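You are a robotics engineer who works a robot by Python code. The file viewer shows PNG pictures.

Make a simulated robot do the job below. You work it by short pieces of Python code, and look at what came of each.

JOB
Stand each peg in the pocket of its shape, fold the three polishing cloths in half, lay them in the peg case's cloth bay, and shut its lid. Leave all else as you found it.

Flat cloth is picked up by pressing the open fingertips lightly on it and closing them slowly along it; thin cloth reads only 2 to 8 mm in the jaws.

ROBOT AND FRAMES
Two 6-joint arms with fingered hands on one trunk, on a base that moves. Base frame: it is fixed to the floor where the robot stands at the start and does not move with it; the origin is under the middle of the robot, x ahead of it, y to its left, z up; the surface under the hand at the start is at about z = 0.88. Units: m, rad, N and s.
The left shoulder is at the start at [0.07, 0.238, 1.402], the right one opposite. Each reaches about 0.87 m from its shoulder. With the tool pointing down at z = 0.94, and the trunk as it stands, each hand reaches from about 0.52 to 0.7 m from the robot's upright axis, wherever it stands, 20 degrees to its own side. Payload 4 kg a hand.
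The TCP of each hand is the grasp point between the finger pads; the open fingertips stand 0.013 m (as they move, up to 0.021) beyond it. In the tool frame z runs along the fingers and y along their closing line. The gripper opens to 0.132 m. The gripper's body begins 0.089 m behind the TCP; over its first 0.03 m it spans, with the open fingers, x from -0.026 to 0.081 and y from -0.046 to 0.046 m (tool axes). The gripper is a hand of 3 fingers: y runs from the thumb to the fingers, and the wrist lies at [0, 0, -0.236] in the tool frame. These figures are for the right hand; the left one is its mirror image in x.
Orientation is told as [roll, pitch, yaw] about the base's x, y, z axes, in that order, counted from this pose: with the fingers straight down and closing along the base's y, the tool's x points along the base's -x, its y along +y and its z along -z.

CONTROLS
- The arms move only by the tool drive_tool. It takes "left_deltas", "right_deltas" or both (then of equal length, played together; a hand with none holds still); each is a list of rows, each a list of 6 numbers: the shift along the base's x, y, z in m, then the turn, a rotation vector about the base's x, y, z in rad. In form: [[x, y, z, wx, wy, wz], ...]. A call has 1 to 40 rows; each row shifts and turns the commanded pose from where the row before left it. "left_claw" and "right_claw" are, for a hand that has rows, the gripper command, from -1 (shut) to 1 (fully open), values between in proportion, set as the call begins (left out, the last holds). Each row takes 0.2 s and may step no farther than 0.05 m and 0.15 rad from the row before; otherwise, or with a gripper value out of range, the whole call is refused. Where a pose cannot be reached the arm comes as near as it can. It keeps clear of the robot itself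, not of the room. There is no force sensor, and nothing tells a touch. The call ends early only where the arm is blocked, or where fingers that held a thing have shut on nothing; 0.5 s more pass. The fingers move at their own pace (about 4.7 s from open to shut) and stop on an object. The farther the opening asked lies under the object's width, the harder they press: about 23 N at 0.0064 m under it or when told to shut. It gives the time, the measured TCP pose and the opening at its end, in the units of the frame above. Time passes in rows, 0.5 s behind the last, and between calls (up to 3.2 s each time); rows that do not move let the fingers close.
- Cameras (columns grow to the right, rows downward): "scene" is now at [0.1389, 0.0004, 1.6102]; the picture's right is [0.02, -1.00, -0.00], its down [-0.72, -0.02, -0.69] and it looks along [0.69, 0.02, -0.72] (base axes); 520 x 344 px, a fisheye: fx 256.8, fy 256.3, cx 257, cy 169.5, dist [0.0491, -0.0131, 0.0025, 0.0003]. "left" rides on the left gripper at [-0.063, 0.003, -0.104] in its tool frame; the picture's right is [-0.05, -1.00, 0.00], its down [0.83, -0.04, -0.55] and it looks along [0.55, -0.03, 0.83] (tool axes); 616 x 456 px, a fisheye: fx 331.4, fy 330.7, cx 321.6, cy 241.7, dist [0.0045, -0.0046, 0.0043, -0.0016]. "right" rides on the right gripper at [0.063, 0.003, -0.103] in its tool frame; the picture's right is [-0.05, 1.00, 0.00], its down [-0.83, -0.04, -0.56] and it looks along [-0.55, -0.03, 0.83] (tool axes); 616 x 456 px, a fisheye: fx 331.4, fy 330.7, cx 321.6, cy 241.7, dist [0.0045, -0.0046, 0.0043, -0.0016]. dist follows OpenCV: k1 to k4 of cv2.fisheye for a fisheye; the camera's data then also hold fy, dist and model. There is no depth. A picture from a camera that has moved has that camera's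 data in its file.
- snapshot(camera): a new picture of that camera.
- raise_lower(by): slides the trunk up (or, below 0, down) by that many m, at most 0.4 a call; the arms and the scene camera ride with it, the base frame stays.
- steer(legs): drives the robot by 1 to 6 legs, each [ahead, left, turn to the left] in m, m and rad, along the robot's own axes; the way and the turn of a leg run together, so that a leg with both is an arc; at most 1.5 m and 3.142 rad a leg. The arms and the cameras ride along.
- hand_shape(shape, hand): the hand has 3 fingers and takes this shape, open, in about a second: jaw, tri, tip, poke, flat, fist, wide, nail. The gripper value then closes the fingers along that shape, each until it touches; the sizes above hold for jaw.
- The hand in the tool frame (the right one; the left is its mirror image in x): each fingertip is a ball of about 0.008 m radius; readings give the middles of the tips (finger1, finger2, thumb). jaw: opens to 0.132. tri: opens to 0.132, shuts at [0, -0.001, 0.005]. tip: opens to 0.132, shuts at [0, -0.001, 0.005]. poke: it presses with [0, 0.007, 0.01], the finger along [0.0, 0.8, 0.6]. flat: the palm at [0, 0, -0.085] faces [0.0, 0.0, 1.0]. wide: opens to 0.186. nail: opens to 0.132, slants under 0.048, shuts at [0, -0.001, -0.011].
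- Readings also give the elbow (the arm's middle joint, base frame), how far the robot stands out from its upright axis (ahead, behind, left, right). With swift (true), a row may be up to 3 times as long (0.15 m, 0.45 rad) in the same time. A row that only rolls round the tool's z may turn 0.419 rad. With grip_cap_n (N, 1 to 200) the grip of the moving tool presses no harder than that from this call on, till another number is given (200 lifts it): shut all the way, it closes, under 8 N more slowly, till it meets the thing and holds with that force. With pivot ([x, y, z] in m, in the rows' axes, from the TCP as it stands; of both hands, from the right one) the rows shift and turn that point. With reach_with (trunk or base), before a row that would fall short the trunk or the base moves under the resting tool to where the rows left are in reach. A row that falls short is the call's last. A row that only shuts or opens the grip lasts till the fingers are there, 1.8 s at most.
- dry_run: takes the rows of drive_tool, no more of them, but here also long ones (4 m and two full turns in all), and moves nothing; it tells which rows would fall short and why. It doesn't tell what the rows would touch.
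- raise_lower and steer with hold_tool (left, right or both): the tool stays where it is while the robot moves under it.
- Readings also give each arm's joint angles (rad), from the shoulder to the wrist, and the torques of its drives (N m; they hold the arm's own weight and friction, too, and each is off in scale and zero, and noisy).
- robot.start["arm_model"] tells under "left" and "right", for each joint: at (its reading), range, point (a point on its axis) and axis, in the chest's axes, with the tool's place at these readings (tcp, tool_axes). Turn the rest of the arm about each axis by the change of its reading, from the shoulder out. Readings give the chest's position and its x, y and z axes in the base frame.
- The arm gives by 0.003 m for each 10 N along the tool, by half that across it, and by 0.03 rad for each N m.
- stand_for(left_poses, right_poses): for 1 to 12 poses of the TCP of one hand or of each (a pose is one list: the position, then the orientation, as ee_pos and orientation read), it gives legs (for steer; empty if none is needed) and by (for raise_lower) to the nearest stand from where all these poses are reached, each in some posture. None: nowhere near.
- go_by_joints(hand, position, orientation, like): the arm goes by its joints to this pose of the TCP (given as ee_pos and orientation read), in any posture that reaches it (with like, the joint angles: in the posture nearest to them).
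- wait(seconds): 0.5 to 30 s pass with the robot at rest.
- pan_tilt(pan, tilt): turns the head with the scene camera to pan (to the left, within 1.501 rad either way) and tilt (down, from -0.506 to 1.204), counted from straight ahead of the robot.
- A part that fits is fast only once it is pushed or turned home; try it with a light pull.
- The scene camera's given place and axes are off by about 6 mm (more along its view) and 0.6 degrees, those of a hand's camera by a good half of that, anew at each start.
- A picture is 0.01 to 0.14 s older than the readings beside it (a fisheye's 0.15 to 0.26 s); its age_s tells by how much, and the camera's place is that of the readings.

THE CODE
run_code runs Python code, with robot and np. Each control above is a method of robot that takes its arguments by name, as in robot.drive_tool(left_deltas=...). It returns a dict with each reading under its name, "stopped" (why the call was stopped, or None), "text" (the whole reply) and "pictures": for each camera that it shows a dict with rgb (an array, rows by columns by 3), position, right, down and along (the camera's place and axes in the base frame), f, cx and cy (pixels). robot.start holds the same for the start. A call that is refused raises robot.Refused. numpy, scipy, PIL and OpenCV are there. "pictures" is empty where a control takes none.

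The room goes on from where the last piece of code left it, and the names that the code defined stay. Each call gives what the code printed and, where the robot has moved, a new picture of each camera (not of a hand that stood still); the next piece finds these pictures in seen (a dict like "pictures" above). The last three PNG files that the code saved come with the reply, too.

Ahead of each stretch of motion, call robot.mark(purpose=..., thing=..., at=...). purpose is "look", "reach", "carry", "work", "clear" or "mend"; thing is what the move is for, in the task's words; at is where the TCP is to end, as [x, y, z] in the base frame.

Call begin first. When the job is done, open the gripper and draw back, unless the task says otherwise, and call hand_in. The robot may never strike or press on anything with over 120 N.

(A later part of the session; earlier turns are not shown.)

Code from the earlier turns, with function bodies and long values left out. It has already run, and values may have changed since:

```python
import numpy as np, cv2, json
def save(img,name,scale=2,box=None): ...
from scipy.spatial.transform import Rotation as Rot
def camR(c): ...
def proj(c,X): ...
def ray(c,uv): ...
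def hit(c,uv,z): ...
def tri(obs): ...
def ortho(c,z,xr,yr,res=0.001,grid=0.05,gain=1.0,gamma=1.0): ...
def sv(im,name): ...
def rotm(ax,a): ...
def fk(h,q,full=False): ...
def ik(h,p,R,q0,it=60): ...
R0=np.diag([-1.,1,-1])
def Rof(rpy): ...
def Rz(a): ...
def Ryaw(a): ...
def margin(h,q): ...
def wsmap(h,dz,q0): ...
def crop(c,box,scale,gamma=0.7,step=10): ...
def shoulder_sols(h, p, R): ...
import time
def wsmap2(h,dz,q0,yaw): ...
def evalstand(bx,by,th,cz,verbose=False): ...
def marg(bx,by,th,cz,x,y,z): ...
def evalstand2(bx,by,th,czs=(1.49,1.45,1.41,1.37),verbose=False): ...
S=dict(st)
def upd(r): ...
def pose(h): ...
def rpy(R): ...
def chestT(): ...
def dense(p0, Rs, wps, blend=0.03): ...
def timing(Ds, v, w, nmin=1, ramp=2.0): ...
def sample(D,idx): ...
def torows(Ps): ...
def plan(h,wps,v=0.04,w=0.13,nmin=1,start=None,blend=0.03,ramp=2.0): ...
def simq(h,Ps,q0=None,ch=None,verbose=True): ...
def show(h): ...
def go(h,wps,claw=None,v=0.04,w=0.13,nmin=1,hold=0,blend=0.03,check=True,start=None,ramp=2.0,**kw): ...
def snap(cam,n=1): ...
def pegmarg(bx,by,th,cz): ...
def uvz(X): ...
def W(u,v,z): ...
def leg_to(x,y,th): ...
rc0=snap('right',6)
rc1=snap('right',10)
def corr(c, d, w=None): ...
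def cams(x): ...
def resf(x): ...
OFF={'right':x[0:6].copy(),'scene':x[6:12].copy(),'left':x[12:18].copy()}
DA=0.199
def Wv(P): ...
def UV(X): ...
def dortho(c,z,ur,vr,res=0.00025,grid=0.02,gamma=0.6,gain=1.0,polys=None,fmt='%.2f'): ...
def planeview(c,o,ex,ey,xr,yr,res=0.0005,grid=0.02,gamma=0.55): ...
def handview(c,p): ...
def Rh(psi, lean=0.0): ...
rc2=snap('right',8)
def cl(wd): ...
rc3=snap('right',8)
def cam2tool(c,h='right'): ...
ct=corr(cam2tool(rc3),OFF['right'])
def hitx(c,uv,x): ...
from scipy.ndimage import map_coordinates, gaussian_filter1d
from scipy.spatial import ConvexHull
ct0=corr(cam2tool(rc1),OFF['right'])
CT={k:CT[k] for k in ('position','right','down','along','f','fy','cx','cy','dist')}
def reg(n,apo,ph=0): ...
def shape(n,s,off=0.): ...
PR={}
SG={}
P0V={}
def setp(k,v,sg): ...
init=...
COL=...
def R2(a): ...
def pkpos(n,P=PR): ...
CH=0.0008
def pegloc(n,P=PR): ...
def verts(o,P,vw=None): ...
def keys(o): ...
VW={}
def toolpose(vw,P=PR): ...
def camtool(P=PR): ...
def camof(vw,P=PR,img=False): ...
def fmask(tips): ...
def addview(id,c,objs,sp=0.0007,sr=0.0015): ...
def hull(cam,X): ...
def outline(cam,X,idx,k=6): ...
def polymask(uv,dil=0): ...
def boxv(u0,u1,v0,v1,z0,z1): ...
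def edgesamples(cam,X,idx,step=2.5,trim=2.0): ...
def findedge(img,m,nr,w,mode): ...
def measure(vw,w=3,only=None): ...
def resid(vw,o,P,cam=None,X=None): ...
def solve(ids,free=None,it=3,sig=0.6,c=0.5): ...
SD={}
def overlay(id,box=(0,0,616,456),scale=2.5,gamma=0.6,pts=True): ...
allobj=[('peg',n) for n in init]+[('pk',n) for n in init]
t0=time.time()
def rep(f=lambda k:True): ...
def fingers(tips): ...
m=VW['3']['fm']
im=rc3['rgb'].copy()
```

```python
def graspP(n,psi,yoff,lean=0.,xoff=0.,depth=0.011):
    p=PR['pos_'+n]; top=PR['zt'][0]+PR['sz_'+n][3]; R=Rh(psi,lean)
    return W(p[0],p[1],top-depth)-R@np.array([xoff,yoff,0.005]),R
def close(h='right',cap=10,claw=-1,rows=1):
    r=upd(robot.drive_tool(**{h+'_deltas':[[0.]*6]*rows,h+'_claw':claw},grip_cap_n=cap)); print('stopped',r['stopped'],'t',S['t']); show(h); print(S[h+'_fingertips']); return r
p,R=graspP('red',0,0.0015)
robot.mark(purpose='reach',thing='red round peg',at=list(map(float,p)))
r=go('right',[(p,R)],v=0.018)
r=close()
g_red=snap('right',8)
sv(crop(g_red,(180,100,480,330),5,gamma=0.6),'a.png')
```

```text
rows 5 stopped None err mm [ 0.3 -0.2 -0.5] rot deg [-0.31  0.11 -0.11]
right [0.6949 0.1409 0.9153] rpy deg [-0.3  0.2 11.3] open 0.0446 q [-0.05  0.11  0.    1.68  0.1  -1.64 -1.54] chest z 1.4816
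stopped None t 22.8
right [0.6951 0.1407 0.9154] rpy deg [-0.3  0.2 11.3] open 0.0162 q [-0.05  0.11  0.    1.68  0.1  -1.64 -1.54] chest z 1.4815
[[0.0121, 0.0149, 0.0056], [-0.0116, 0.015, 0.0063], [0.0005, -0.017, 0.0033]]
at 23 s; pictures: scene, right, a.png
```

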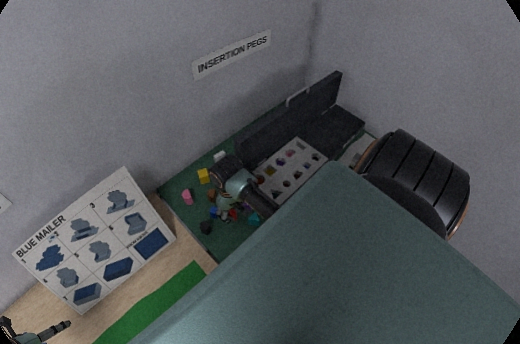

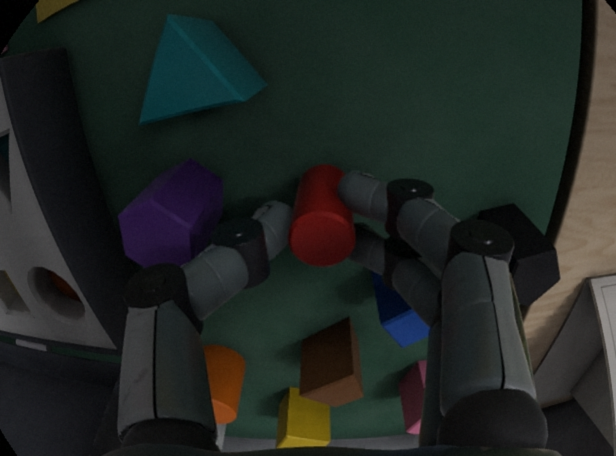

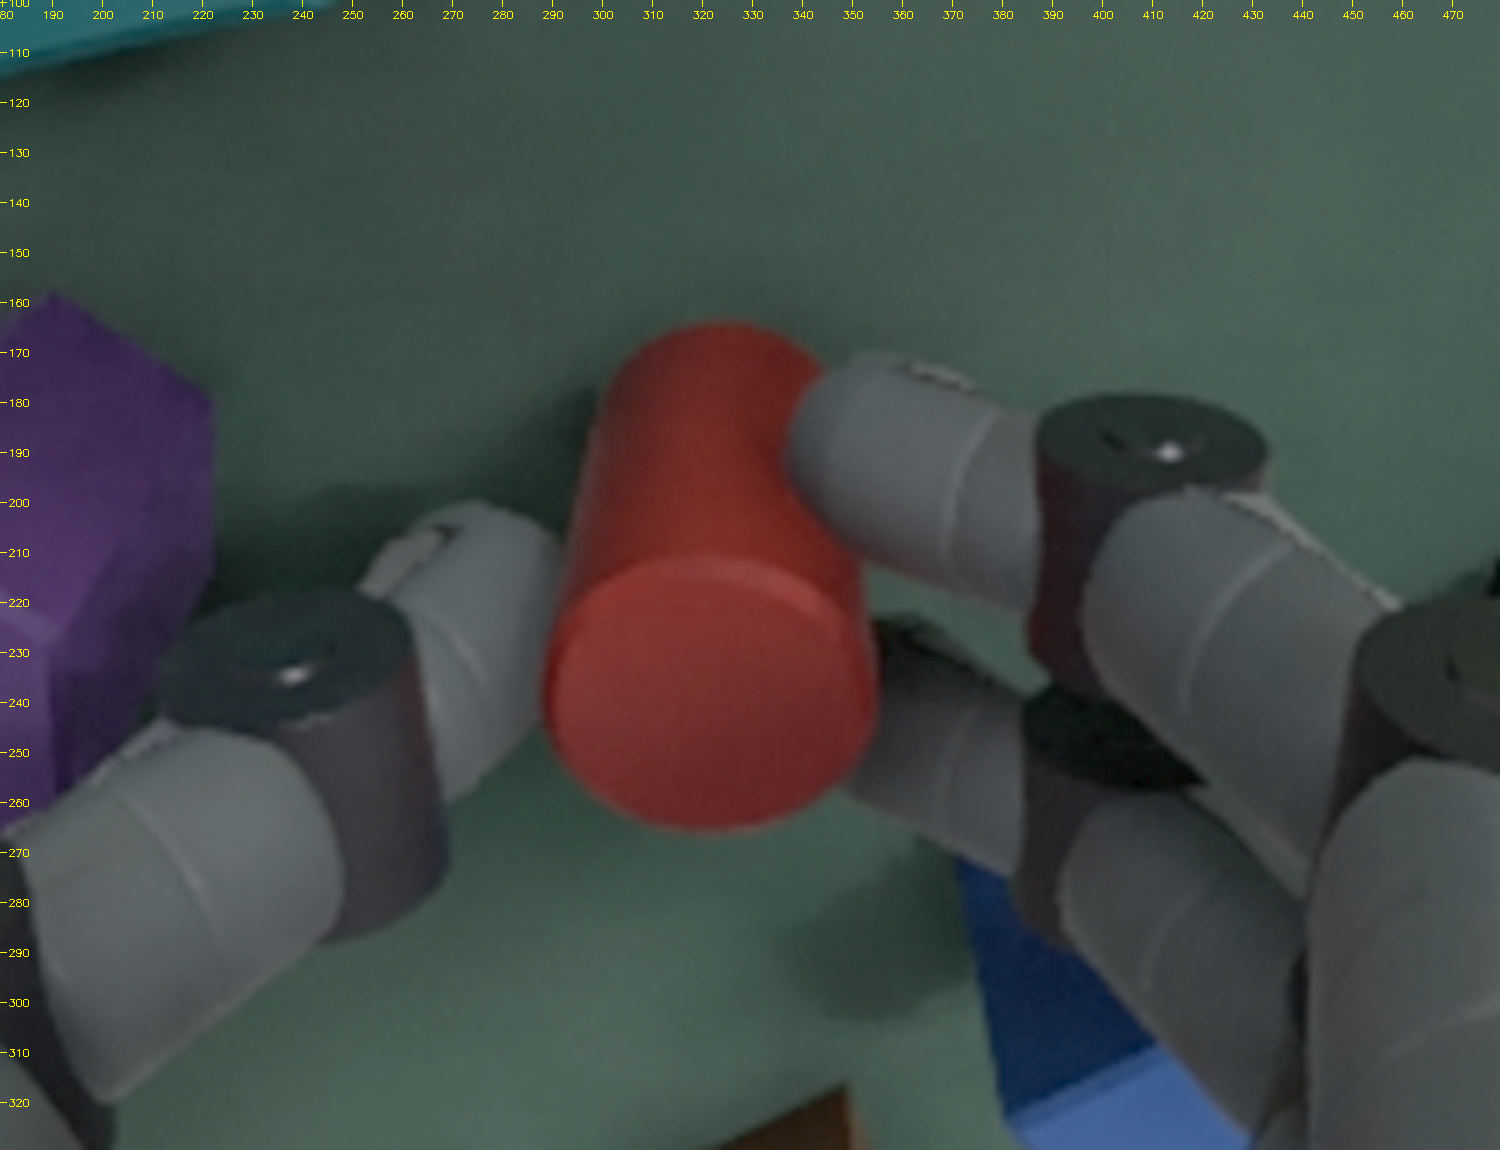

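```python
import inspect
def fmask(tips,sel=None,dil=7):
    m=np.zeros((456,616),np.uint8); t=camtool()
    for j,(a,b,ra,rb) in enumerate(fingers(tips)):
        if sel is not None and j not in sel: continue
        for s in np.linspace(0,1,12):
            X=a+(b-a)*s; r=ra+(rb-ra)*s; d=X-t['position']; L=np.linalg.norm(d); d/=L
            e1=np.cross(d,[0,1,0]); e1/=np.linalg.norm(e1); e2=np.cross(d,e1); an=np.linspace(0,2*np.pi,24)[:,None]
            cv2.fillPoly(m,[np.round(proj(t,X+r*1.03*(np.cos(an)*e1+np.sin(an)*e2))).astype(np.int32)],1)
    m[440:]=1; yy,xx=np.mgrid[:456,:616]; m[np.hypot(xx-321.6,yy-241.7)>355]=1
    return cv2.dilate(m,np.ones((dil,dil),np.uint8))
_measure=measure
def measure(vw,w=3,only=None):
    f=only or (lambda o:True)
    _measure(vw,w,lambda o:f(o) and o[0]!='held')
    if any(o[0]=='held' and f(o) for o in vw['objs']):
        fm=vw['fm']; vw['fm']=fmask(vw['c']['S']['right_fingertips'],(0,1,2,7,8),5)
        _measure(vw,w,lambda o:o[0]=='held'); vw['fm']=fm
ONT=list(init); SEAT=[]; ALLV=['1','2','3']
def objs(held=None,key=None):
    o=[('peg',n) for n in ONT if n!=held]+[('pk',n) for n in init if n not in SEAT]+[('seat',n) for n in SEAT]
    return o+([('held',held,key)] if held else [])
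def heldpose(vw,key,P=PR):
    g=P[key]; p,R=toolpose(vw,P); Rw=R@R0@Rot.from_rotvec([g[3],g[4],0]).as_matrix()@Rz(g[5]); return p+R@g[:3],Rw
def heldrep(vw,key):
    b,Rw=heldpose(vw,key); Rd=Rz(-DA)@Rw
    print(key,'in tool',np.round(PR[key][:3]*1000,2),np.round(np.degrees(PR[key][3:]),2),'sd',np.round(SD[key][:3]*1000,2),np.round(np.degrees(SD[key][3:]),2))
    print('  bottom uvz',np.round(UV(b)*1000,2),'axis tilt deg (u,v)',np.round(np.degrees(Rd[:2,2]),2),'yaw',round(np.degrees(np.arctan2(Rd[1,0],Rd[0,0])),2))
def fitgrasp(n,c,id):
    key='g_'+id; addview(id,c,objs(n,key)); vw=VW[id]
    st_=lambda o:o[0]!='held'
    for w,cc in((5,2),(3,1),(1.5,0.5)):
        measure(vw,w,st_); solve([id],lambda k:k=='vw_'+id,c=cc)
    p,R=toolpose(vw); pp=PR['pos_'+n]; b=R.T@(W(pp[0],pp[1],PR['zt'][0])-p); Rl=R0.T@R.T@Rz(DA+pp[2]); e=Rot.from_matrix(Rl).as_euler('XYZ')
    setp(key,np.r_[b,e],[.004,.004,.0007,.06,.06,0.15 if n not in('red','orange') else 1e-4])
    print('before',np.round(b*1000,2),np.round(np.degrees(e),2))
    for w,cc in((8,3),(5,2),(3,1),(2,0.6),(2,0.5)):
        measure(vw,w,lambda o:o[0]=='held'); r=solve([id],lambda k:k==key,c=cc)
    print(r,len(vw['meas'][('held',n,key)]),'view corr',np.round(PR['vw_'+id]*1000,2)); heldrep(vw,key); ALLV.append(id); return key
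key=fitgrasp('red',g_red,'redg')
sv(overlay('redg',(100,0,580,440),3),'a.png')
```

```text
Traceback (most recent call last):
  File "code35", line 34, in fitgrasp
    measure(vw,w,st_); solve([id],lambda k:k=='vw_'+id,c=cc)
    ~~~~~~~^^^^^^^^^^
  File "code35", line 16, in measure
    _measure(vw,w,lambda o:f(o) and o[0]!='held')
    ~~~~~~~~^^^^^^^^^^^^^^^^^^^^^^^^^^^^^^^^^^^^^
  File "code32", line 130, in measure
    XS={o:verts(o,PR,vw) for o in vw['objs']}; sol={}
          ~~~~~^^^^^^^^^
  File "code32", line 48, in verts
    L=pegloc(n,P); g=P[o[2]]; p,R=toolpose(vw,P)
                     ~^^^^^^
KeyError: 'g_redg'
at 23 s; pictures: none, as the robot has not moved
```

```python
def fitgrasp(n,c,id):
    key='g_'+id; addview(id,c,objs(n,key)); vw=VW[id]
    def guess():
        p,R=toolpose(vw); pp=PR['pos_'+n]; b=R.T@(W(pp[0],pp[1],PR['zt'][0])-p); Rl=R0.T@R.T@Rz(DA+pp[2]); e=Rot.from_matrix(Rl).as_euler('XYZ')
        setp(key,np.r_[b,e],[.004,.004,.0007,.06,.06,0.15 if n not in('red','orange') else 1e-4]); return b,e
    guess()
    st_=lambda o:o[0]!='held'
    for w,cc in((5,2),(3,1),(1.5,0.5)):
        measure(vw,w,st_); solve([id],lambda k:k=='vw_'+id,c=cc)
    b,e=guess()
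    print('before',np.round(b*1000,2),np.round(np.degrees(e),2))
    for w,cc in((8,3),(5,2),(3,1),(2,0.6),(2,0.5)):
        measure(vw,w,lambda o:o[0]=='held'); r=solve([id],lambda k:k==key,c=cc)
    print(r,len(vw['meas'][('held',n,key)]),'view corr',np.round(PR['vw_'+id]*1000,2)); heldrep(vw,key)
    if id not in ALLV: ALLV.append(id)
    return key
key=fitgrasp('red',g_red,'redg')
sv(overlay('redg',(100,0,580,440),3),'a.png')
```

```text
before [ 0.07  2.31 37.3 ] [ 0.08 -0.28  3.26]
(694, 0.149) 68 view corr [-0.08 -0.27 -1.54  3.15  2.56  0.29]
g_redg in tool [ 0.49  0.46 36.17] [1.25 0.8  3.26] sd [0.16 0.12 0.35] [0.19 0.36 0.01]
  bottom uvz [7.0841e+02 6.7000e-01 8.7769e+02] axis tilt deg (u,v) [ 1.08 -1.17] yaw 3.17
at 23 s; pictures: a.png
```

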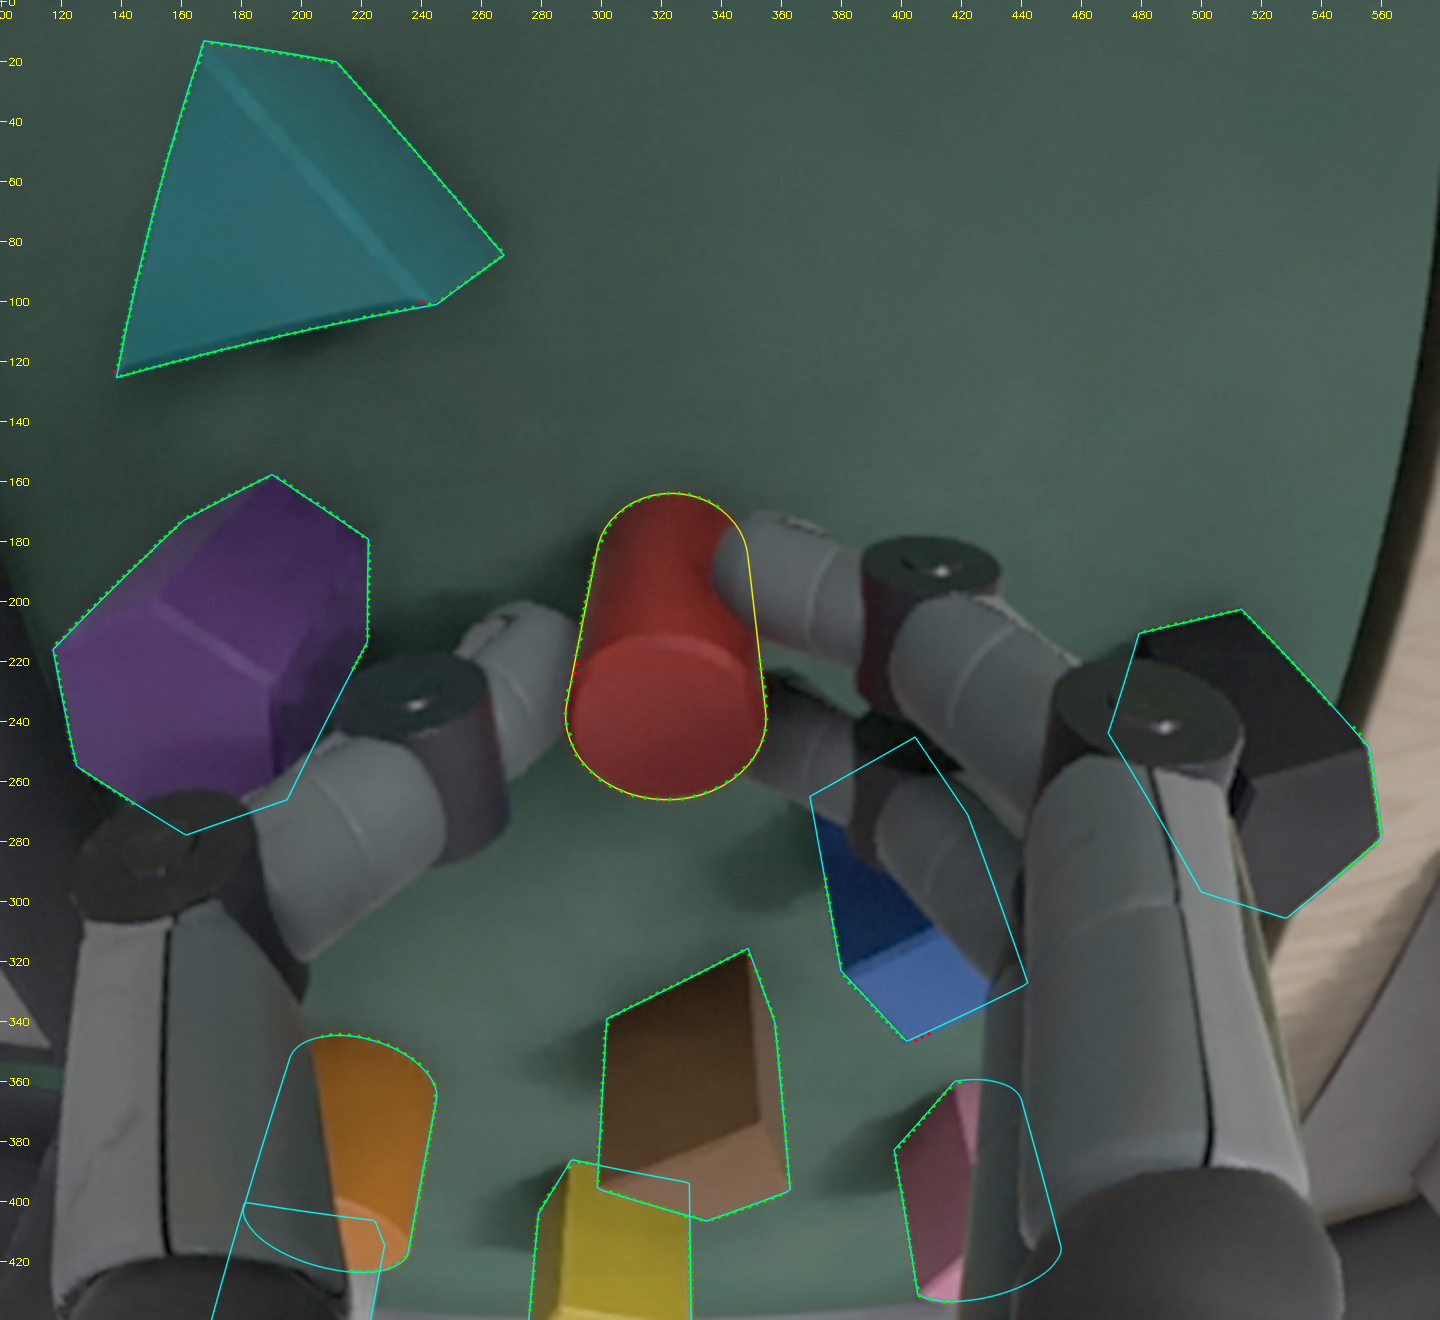

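```python
SYM={'red':0,'orange':0,'yellow':90,'blue':90,'teal':120,'black':72,'purple':60,'white':180,'brown':360,'pink':360}
def placeP(n,key,psi,hgt,vw=None):
    g=PR[key]; Rg=R0@Rot.from_rotvec([g[3],g[4],0]).as_matrix()@Rz(g[5]); b=PR['board']
    a=psi+np.degrees(g[5])
    if SYM[n]: a=np.degrees(b[2])+round((a-np.degrees(b[2]))/SYM[n])*SYM[n]
    R=Rz(DA+np.radians(a))@Rg.T; c=pkpos(n); p=W(c[0],c[1],b[3]+hgt)-R@g[:3]
    if vw is not None:
        w=PR['vw_'+vw]; p=p-w[:3]; R=Rot.from_rotvec(-w[3:]).as_matrix()@R
    return p,R
def fithover(n,c,id,key0):
    key='g_'+id; setp(key,PR[key0],[.002,.002,.0007,.05,.05,0.08 if SYM[n] else 1e-4]); addview(id,c,objs(n,key)); vw=VW[id]
    for w,cc in((8,3),(4,1.5),(2,0.6),(2,0.5)):
        measure(vw,w,lambda o:o[0]=='held'); r1=solve([id],lambda k:k==key,c=cc)
    for w,cc in((5,2),(3,1),(1.5,0.5),(1.5,0.5)):
        measure(vw,w,lambda o:o[0]!='held'); r=solve([id],lambda k:k in('vw_'+id,key),c=cc)
    if id not in ALLV: ALLV.append(id)
    print(r1,r,'view corr',np.round(PR['vw_'+id]*1000,2)); heldrep(vw,key); pkerr(n,vw,key); return key
def pkerr(n,vw,key):
    b,Rw=heldpose(vw,key); e=UV(b)-np.r_[pkpos(n),PR['board'][3]]; Rd=Rz(-DA)@Rw; ya=np.degrees(np.arctan2(Rd[1,0],Rd[0,0])-PR['board'][2])
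    if SYM[n]: ya=(ya+SYM[n]/2)%SYM[n]-SYM[n]/2
    print('  off pocket mm',np.round(e*1000,2),'yaw err',round(ya,2),'tilt',np.round(np.degrees(Rd[:2,2]),2))
def globalfit(ids=None,w=1.5,it=2):
    ids=ids or ALLV
    for k in range(it):
        for i in ids: measure(VW[i],w)
        r=solve(ids,it=2)
    print('global',r); rep(lambda k:k in('cam','intr','zt','board','grid','pk'))
np.set_printoptions(suppress=True,linewidth=160)
p0,Rs=pose('right'); p,R=placeP('red',key,0,0.018)
robot.mark(purpose='carry',thing='red round peg',at=list(map(float,placeP('red',key,0,-0.018)[0])))
r=go('right',[(p0+[0,0,0.07],None),(p+[0,0,0.012],R,0.012),(p,R)],v=0.035,blend=0.025)
h_red=snap('right',8)
key=fithover('red',h_red,'redh','g_redg')
sv(overlay('redh'),'a.png')
```

```text
rows 10 stopped None err mm [-0.  -0.1  0.1] rot deg [-0.09 -0.14  0.39]
right [ 0.6895 -0.0757  0.9734] rpy deg [-1.4 -0.9 11.8] open 0.0158 q [-0.31  0.94  0.    1.75  0.88 -1.35 -1.4 ] chest z 1.4816
(69, 0.103) (683, 0.294) view corr [-0.88 -2.57 -0.98  0.1   5.51 -0.85]
g_redh in tool [ 0.57  0.39 36.45] [0.44 1.4  3.26] sd [0.15 0.1  0.36] [0.17 0.36 0.01]
  bottom uvz [ 659.38 -213.29  935.97] axis tilt deg (u,v) [0.78 0.87] yaw 3.58
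  off pocket mm [-1.59 -2.54 16.89] yaw err 3.24 tilt [0.78 0.87]
at 26 s; pictures: scene, right, a.png
```

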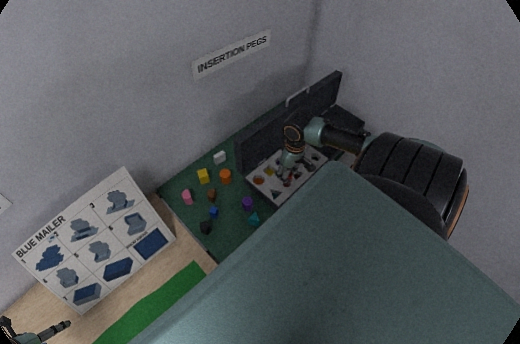

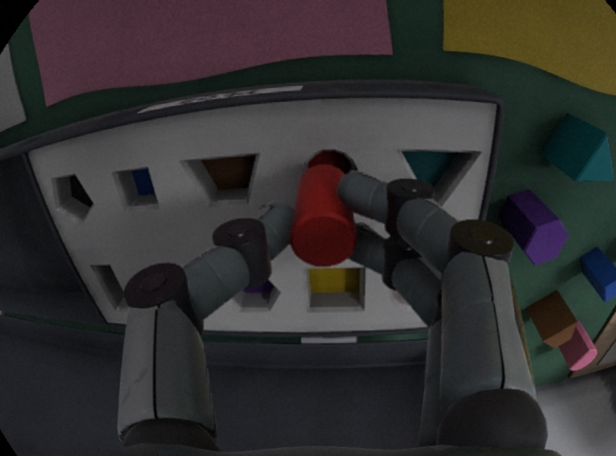

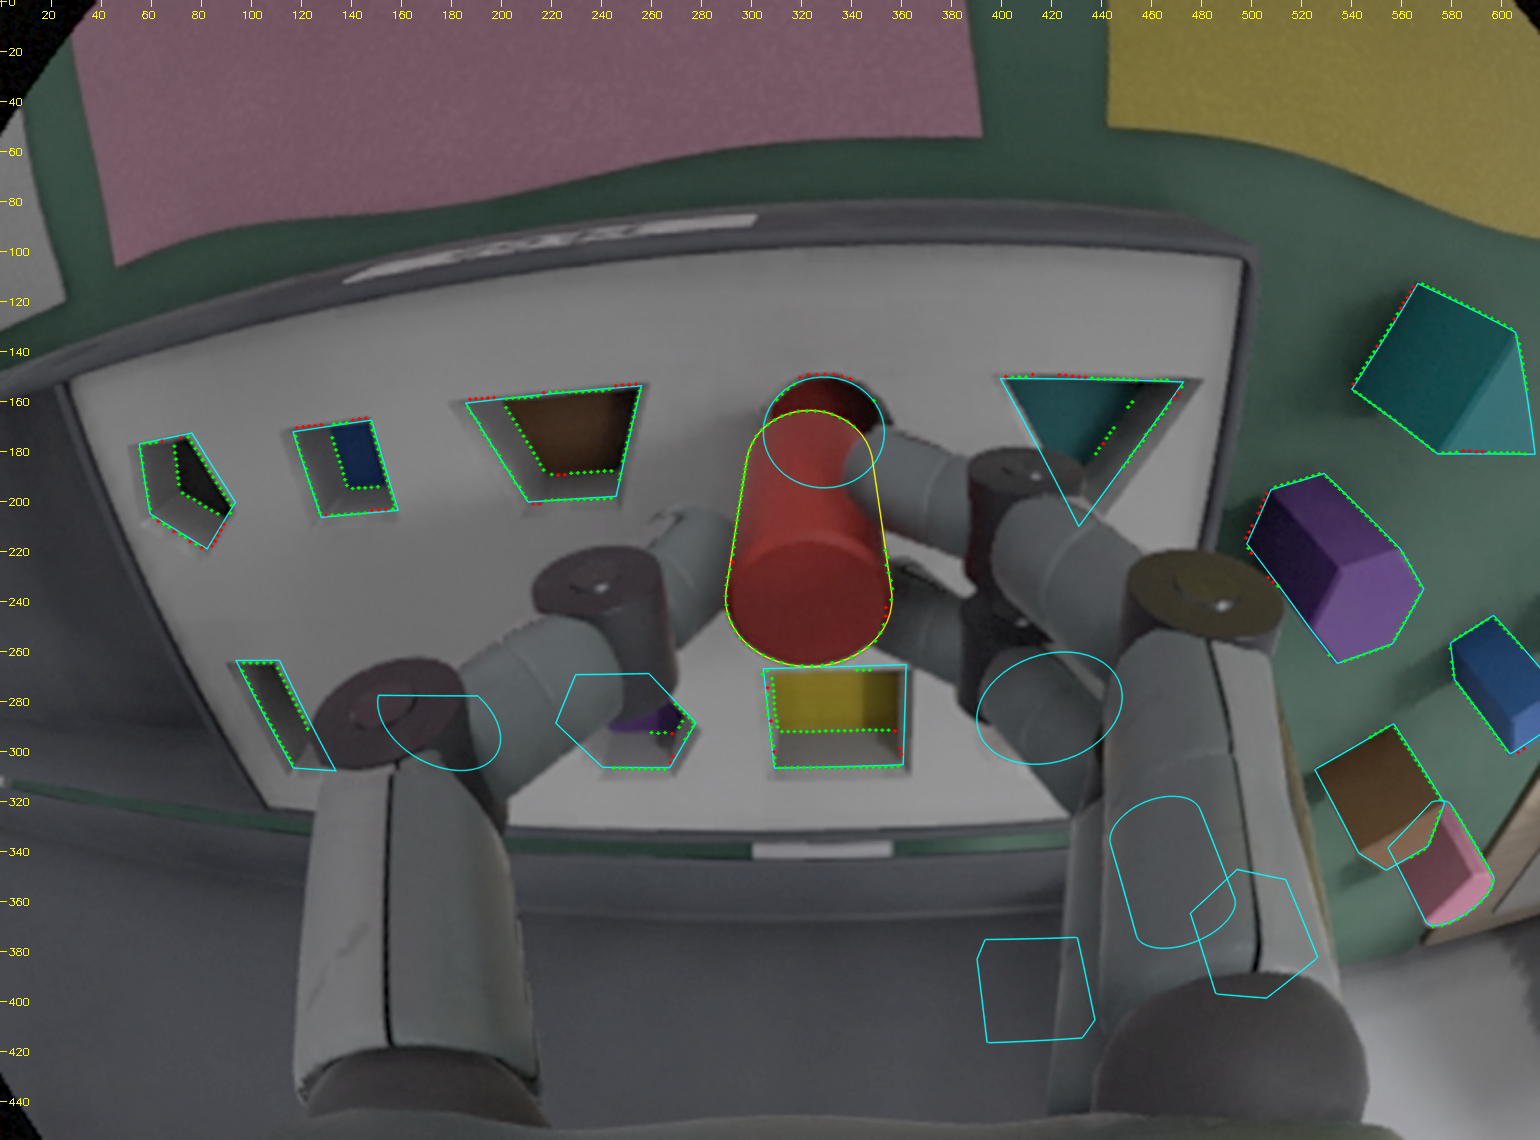

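```python
for i in VW: SG['vw_'+i]=np.array([.001]*3+[.0025]*3)
_addview=addview
def addview(id,c,objs,sp=0.001,sr=0.0025): _addview(id,c,objs,sp,sr)
t0=time.time(); globalfit(it=3); print(time.time()-t0)
rep(lambda k:k[:2] in('vw','sz','dp'))
heldrep(VW['redh'],'g_redh'); pkerr('red',VW['redh'],'g_redh')
sv(overlay('redh',(30,80,500,340),3.3),'a.png')
```

```text
global (3058, 0.117)
cam [-0.21  1.8  -2.96  0.73  0.46  0.63] [1.22 0.99 0.87 1.57 2.11 2.35]
intr [  -0.22 -120.35   58.4 ] [  0.78 281.29 273.  ]
zt [877.51] [0.82]
board [ 701.91 -265.88    8.37  920.99] [1.31 1.38 3.08 0.8 ]
grid [57.25 40.2 ] [0.17 0.15]
pk [ 0.79  1.48  3.06 17.98] [0.04 0.17 0.17 0.19]
4.175382852554321
sz_red [11.96  0.    0.   45.49] [0.07 2.   2.   0.5 ]
dpk_red [ 0.05 -0.02] [0.16 0.13]
sz_orange [19.25  0.    0.   45.72] [0.08 2.   2.   0.24]
dpk_orange [ 0.01 -0.01] [0.15 0.14]
sz_yellow [16.99  0.    0.   45.74] [0.07 2.   2.   0.26]
dpk_yellow [-0.05  0.06] [0.13 0.11]
sz_blue [11.1   0.    0.   45.22] [0.06 2.   2.   0.24]
dpk_blue [-0.05  0.06] [0.16 0.12]
sz_teal [11.03  0.    0.   45.29] [0.04 2.   2.   0.22]
dpk_teal [0.42 0.01] [0.21 0.13]
sz_black [14.59  0.    0.   45.33] [0.07 2.   2.   0.22]
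dpk_black [ 0.13 -0.03] [0.23 0.14]
sz_purple [16.45  0.    0.   45.48] [0.06 2.   2.   0.19]
dpk_purple [ 0.01 -0.03] [0.14 0.13]
sz_white [22.17  8.03  0.   45.93] [0.16 0.14 2.   0.35]
dpk_white [0.03 0.01] [0.18 0.16]
sz_brown [12.04 18.94 10.   45.53] [0.06 0.1  0.09 0.17]
dpk_brown [ 0.13 -0.08] [0.17 0.12]
sz_pink [18.86  9.49  0.   45.74] [0.13 0.28 2.   0.27]
dpk_pink [0.19 0.03] [0.47 0.18]
vw_1 [ 0.89  0.35 -0.86  5.07 -1.61  1.12] [0.73 0.7  0.81 1.6  1.75 1.26]
vw_2 [-0.31  0.21 -0.16 -0.15  2.11 -1.14] [0.57 0.52 0.62 1.48 1.41 1.25]
vw_3 [ 0.25 -0.14  1.57 -3.24 -3.79 -0.45] [0.5  0.48 0.49 1.21 1.28 1.17]
vw_redg [-0.35  0.16 -0.33  0.35  1.08 -0.24] [0.51 0.49 0.57 1.25 1.29 1.19]
vw_redh [-0.32 -0.72 -0.33 -1.34  3.06  0.49] [0.67 0.65 0.52 1.31 1.47 1.27]
g_redh in tool [ 0.01  0.44 37.05] [0.46 1.25 3.26] sd [1.11 1.2  0.53] [0.2  0.58 0.01]
  bottom uvz [ 660.94 -211.62  936.03] axis tilt deg (u,v) [0.51 0.95] yaw 3.66
  off pocket mm [-0.34 -2.64 15.04] yaw err 3.18 tilt [0.51 0.95]
at 26 s; pictures: a.png
```

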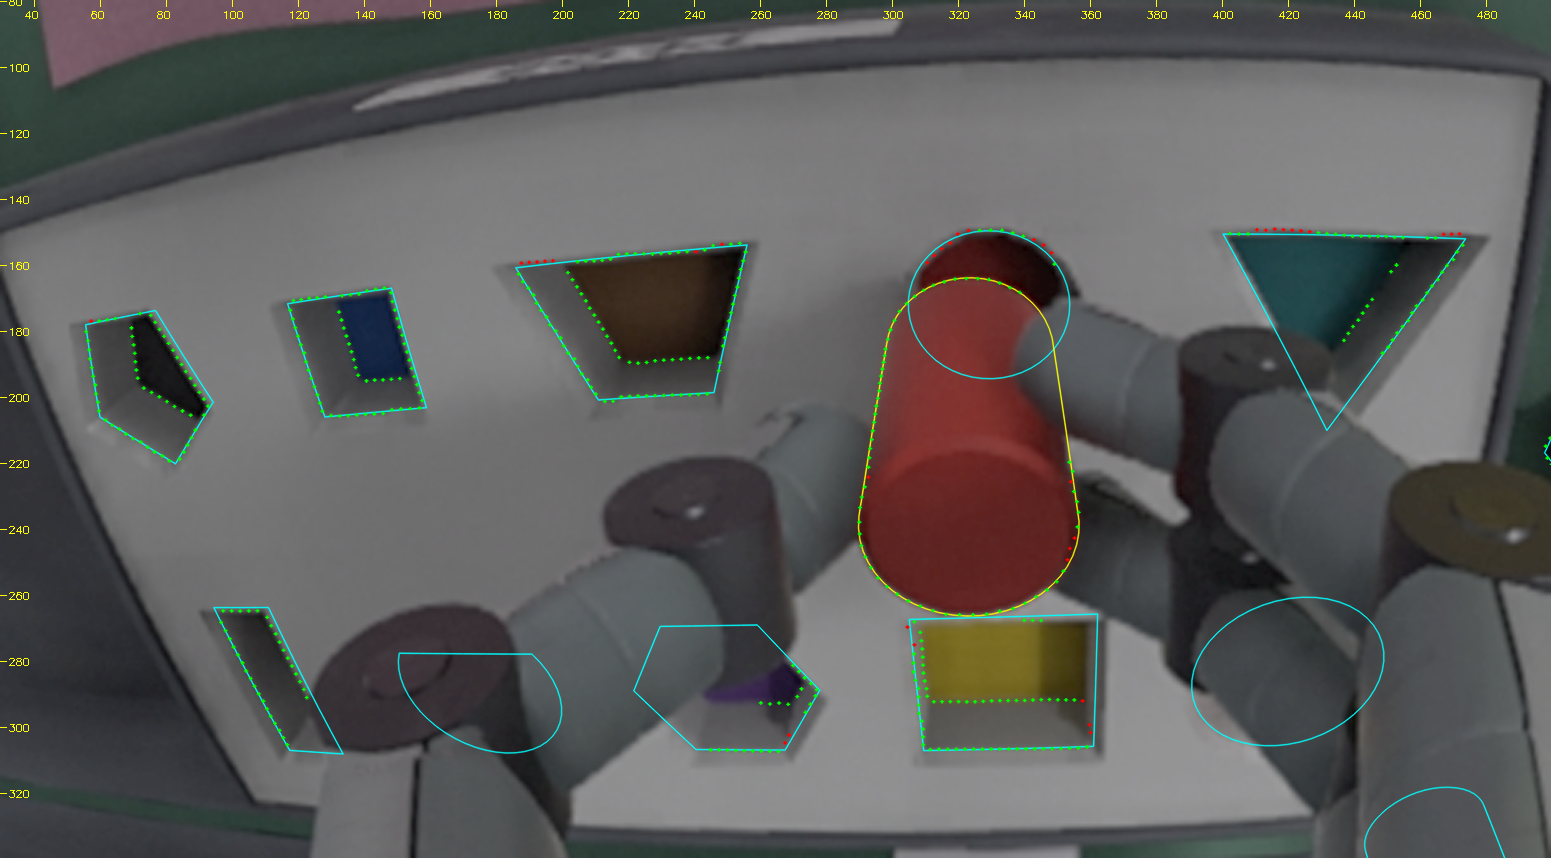

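```python
p,R=placeP('red','g_redh',0,0.002,'redh')
r=go('right',[(p,R)],v=0.008,nmin=3)
m_red=snap('right',8)
key=fithover('red',m_red,'redm','g_redh')
sv(overlay('redm',(180,100,480,330),5),'a.png')
```

```text
rows 3 stopped None err mm [0.1 0.  0.1] rot deg [ 0.11  0.14 -0.26]
right [ 0.6892 -0.0737  0.9605] rpy deg [-0.3 -1.3 11.1] open 0.0158 q [-0.3   0.91  0.    1.71  0.87 -1.33 -1.43] chest z 1.4816
(67, 0.165) (710, 0.143) view corr [-0.18  0.27  0.63 -1.58  2.4   1.8 ]
g_redm in tool [ 0.01  0.29 37.31] [0.26 1.62 3.26] sd [0.16 0.11 0.37] [0.17 0.37 0.01]
  bottom uvz [ 661.66 -208.13  923.82] axis tilt deg (u,v) [0.46 0.09] yaw 3.07
  off pocket mm [0.38 0.86 2.83] yaw err 2.59 tilt [0.46 0.09]
at 27 s; pictures: scene, right, a.png
```

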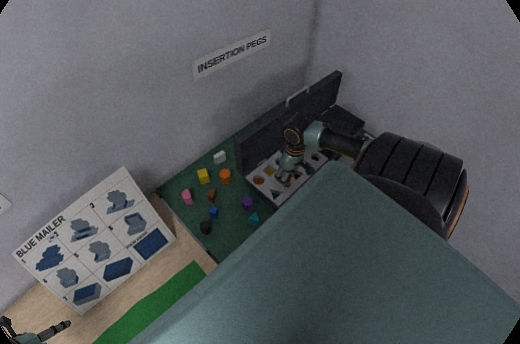

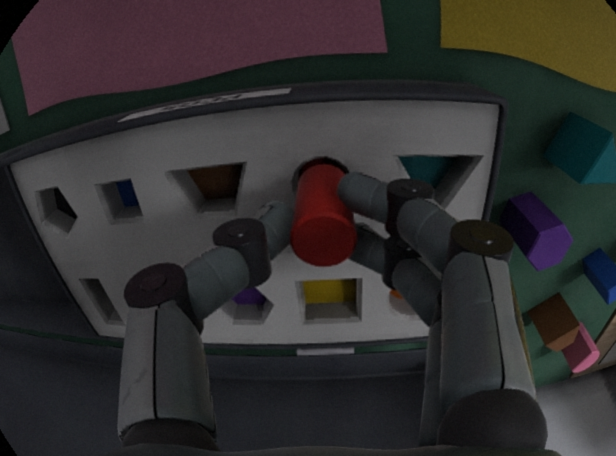

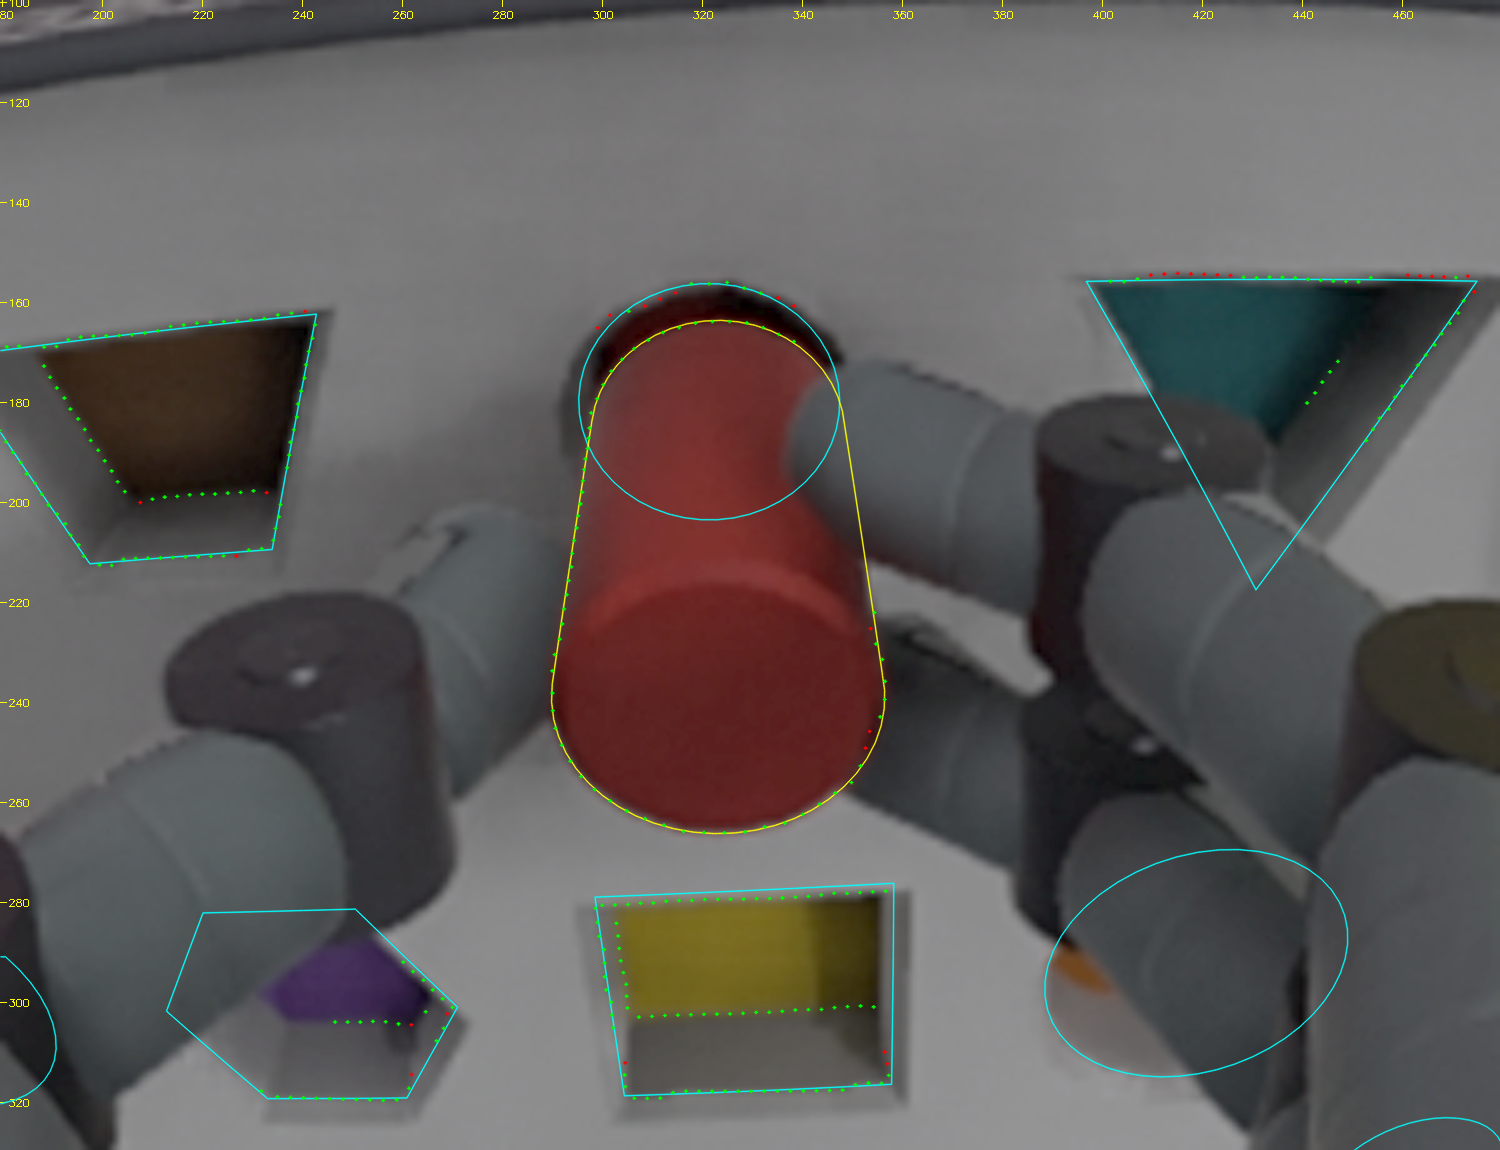

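```python
def insert(n,key,psi,vid,hgt=-0.0175,via=-0.001):
    p1,R=placeP(n,key,psi,via,vid); p2,_=placeP(n,key,psi,hgt,vid)
    return go('right',[(p1,R,0),(p2,R)],v=0.007,nmin=4,ramp=1.5)
r=insert('red','g_redm',0,'redm')
i_red=snap('right',8)
key=fithover('red',i_red,'redi','g_redm')
sv(overlay('redi',(180,100,480,330),5),'a.png')
```

```text
rows 5 stopped None err mm [-0.4  0.3  0.8] rot deg [-0.18 -0.15 -0.08]
right [ 0.6883 -0.0744  0.941 ] rpy deg [-0.4 -1.9 11.2] open 0.0162 q [-0.3   0.85  0.    1.66  0.82 -1.3  -1.47] chest z 1.4816
(63, 0.261) (606, 0.131) view corr [-0.03 -0.04  1.66  1.24  1.94 -0.87]
g_redi in tool [-4.51 -0.86 36.91] [ 0.11 -5.44  3.26] sd [0.2  0.14 0.39] [0.21 0.34 0.01]
  bottom uvz [ 665.62 -210.12  905.91] axis tilt deg (u,v) [-7.22  0.23] yaw 3.08
  off pocket mm [  4.34  -1.13 -15.08] yaw err 2.6 tilt [-7.22  0.23]
at 28 s; pictures: scene, right, a.png
```

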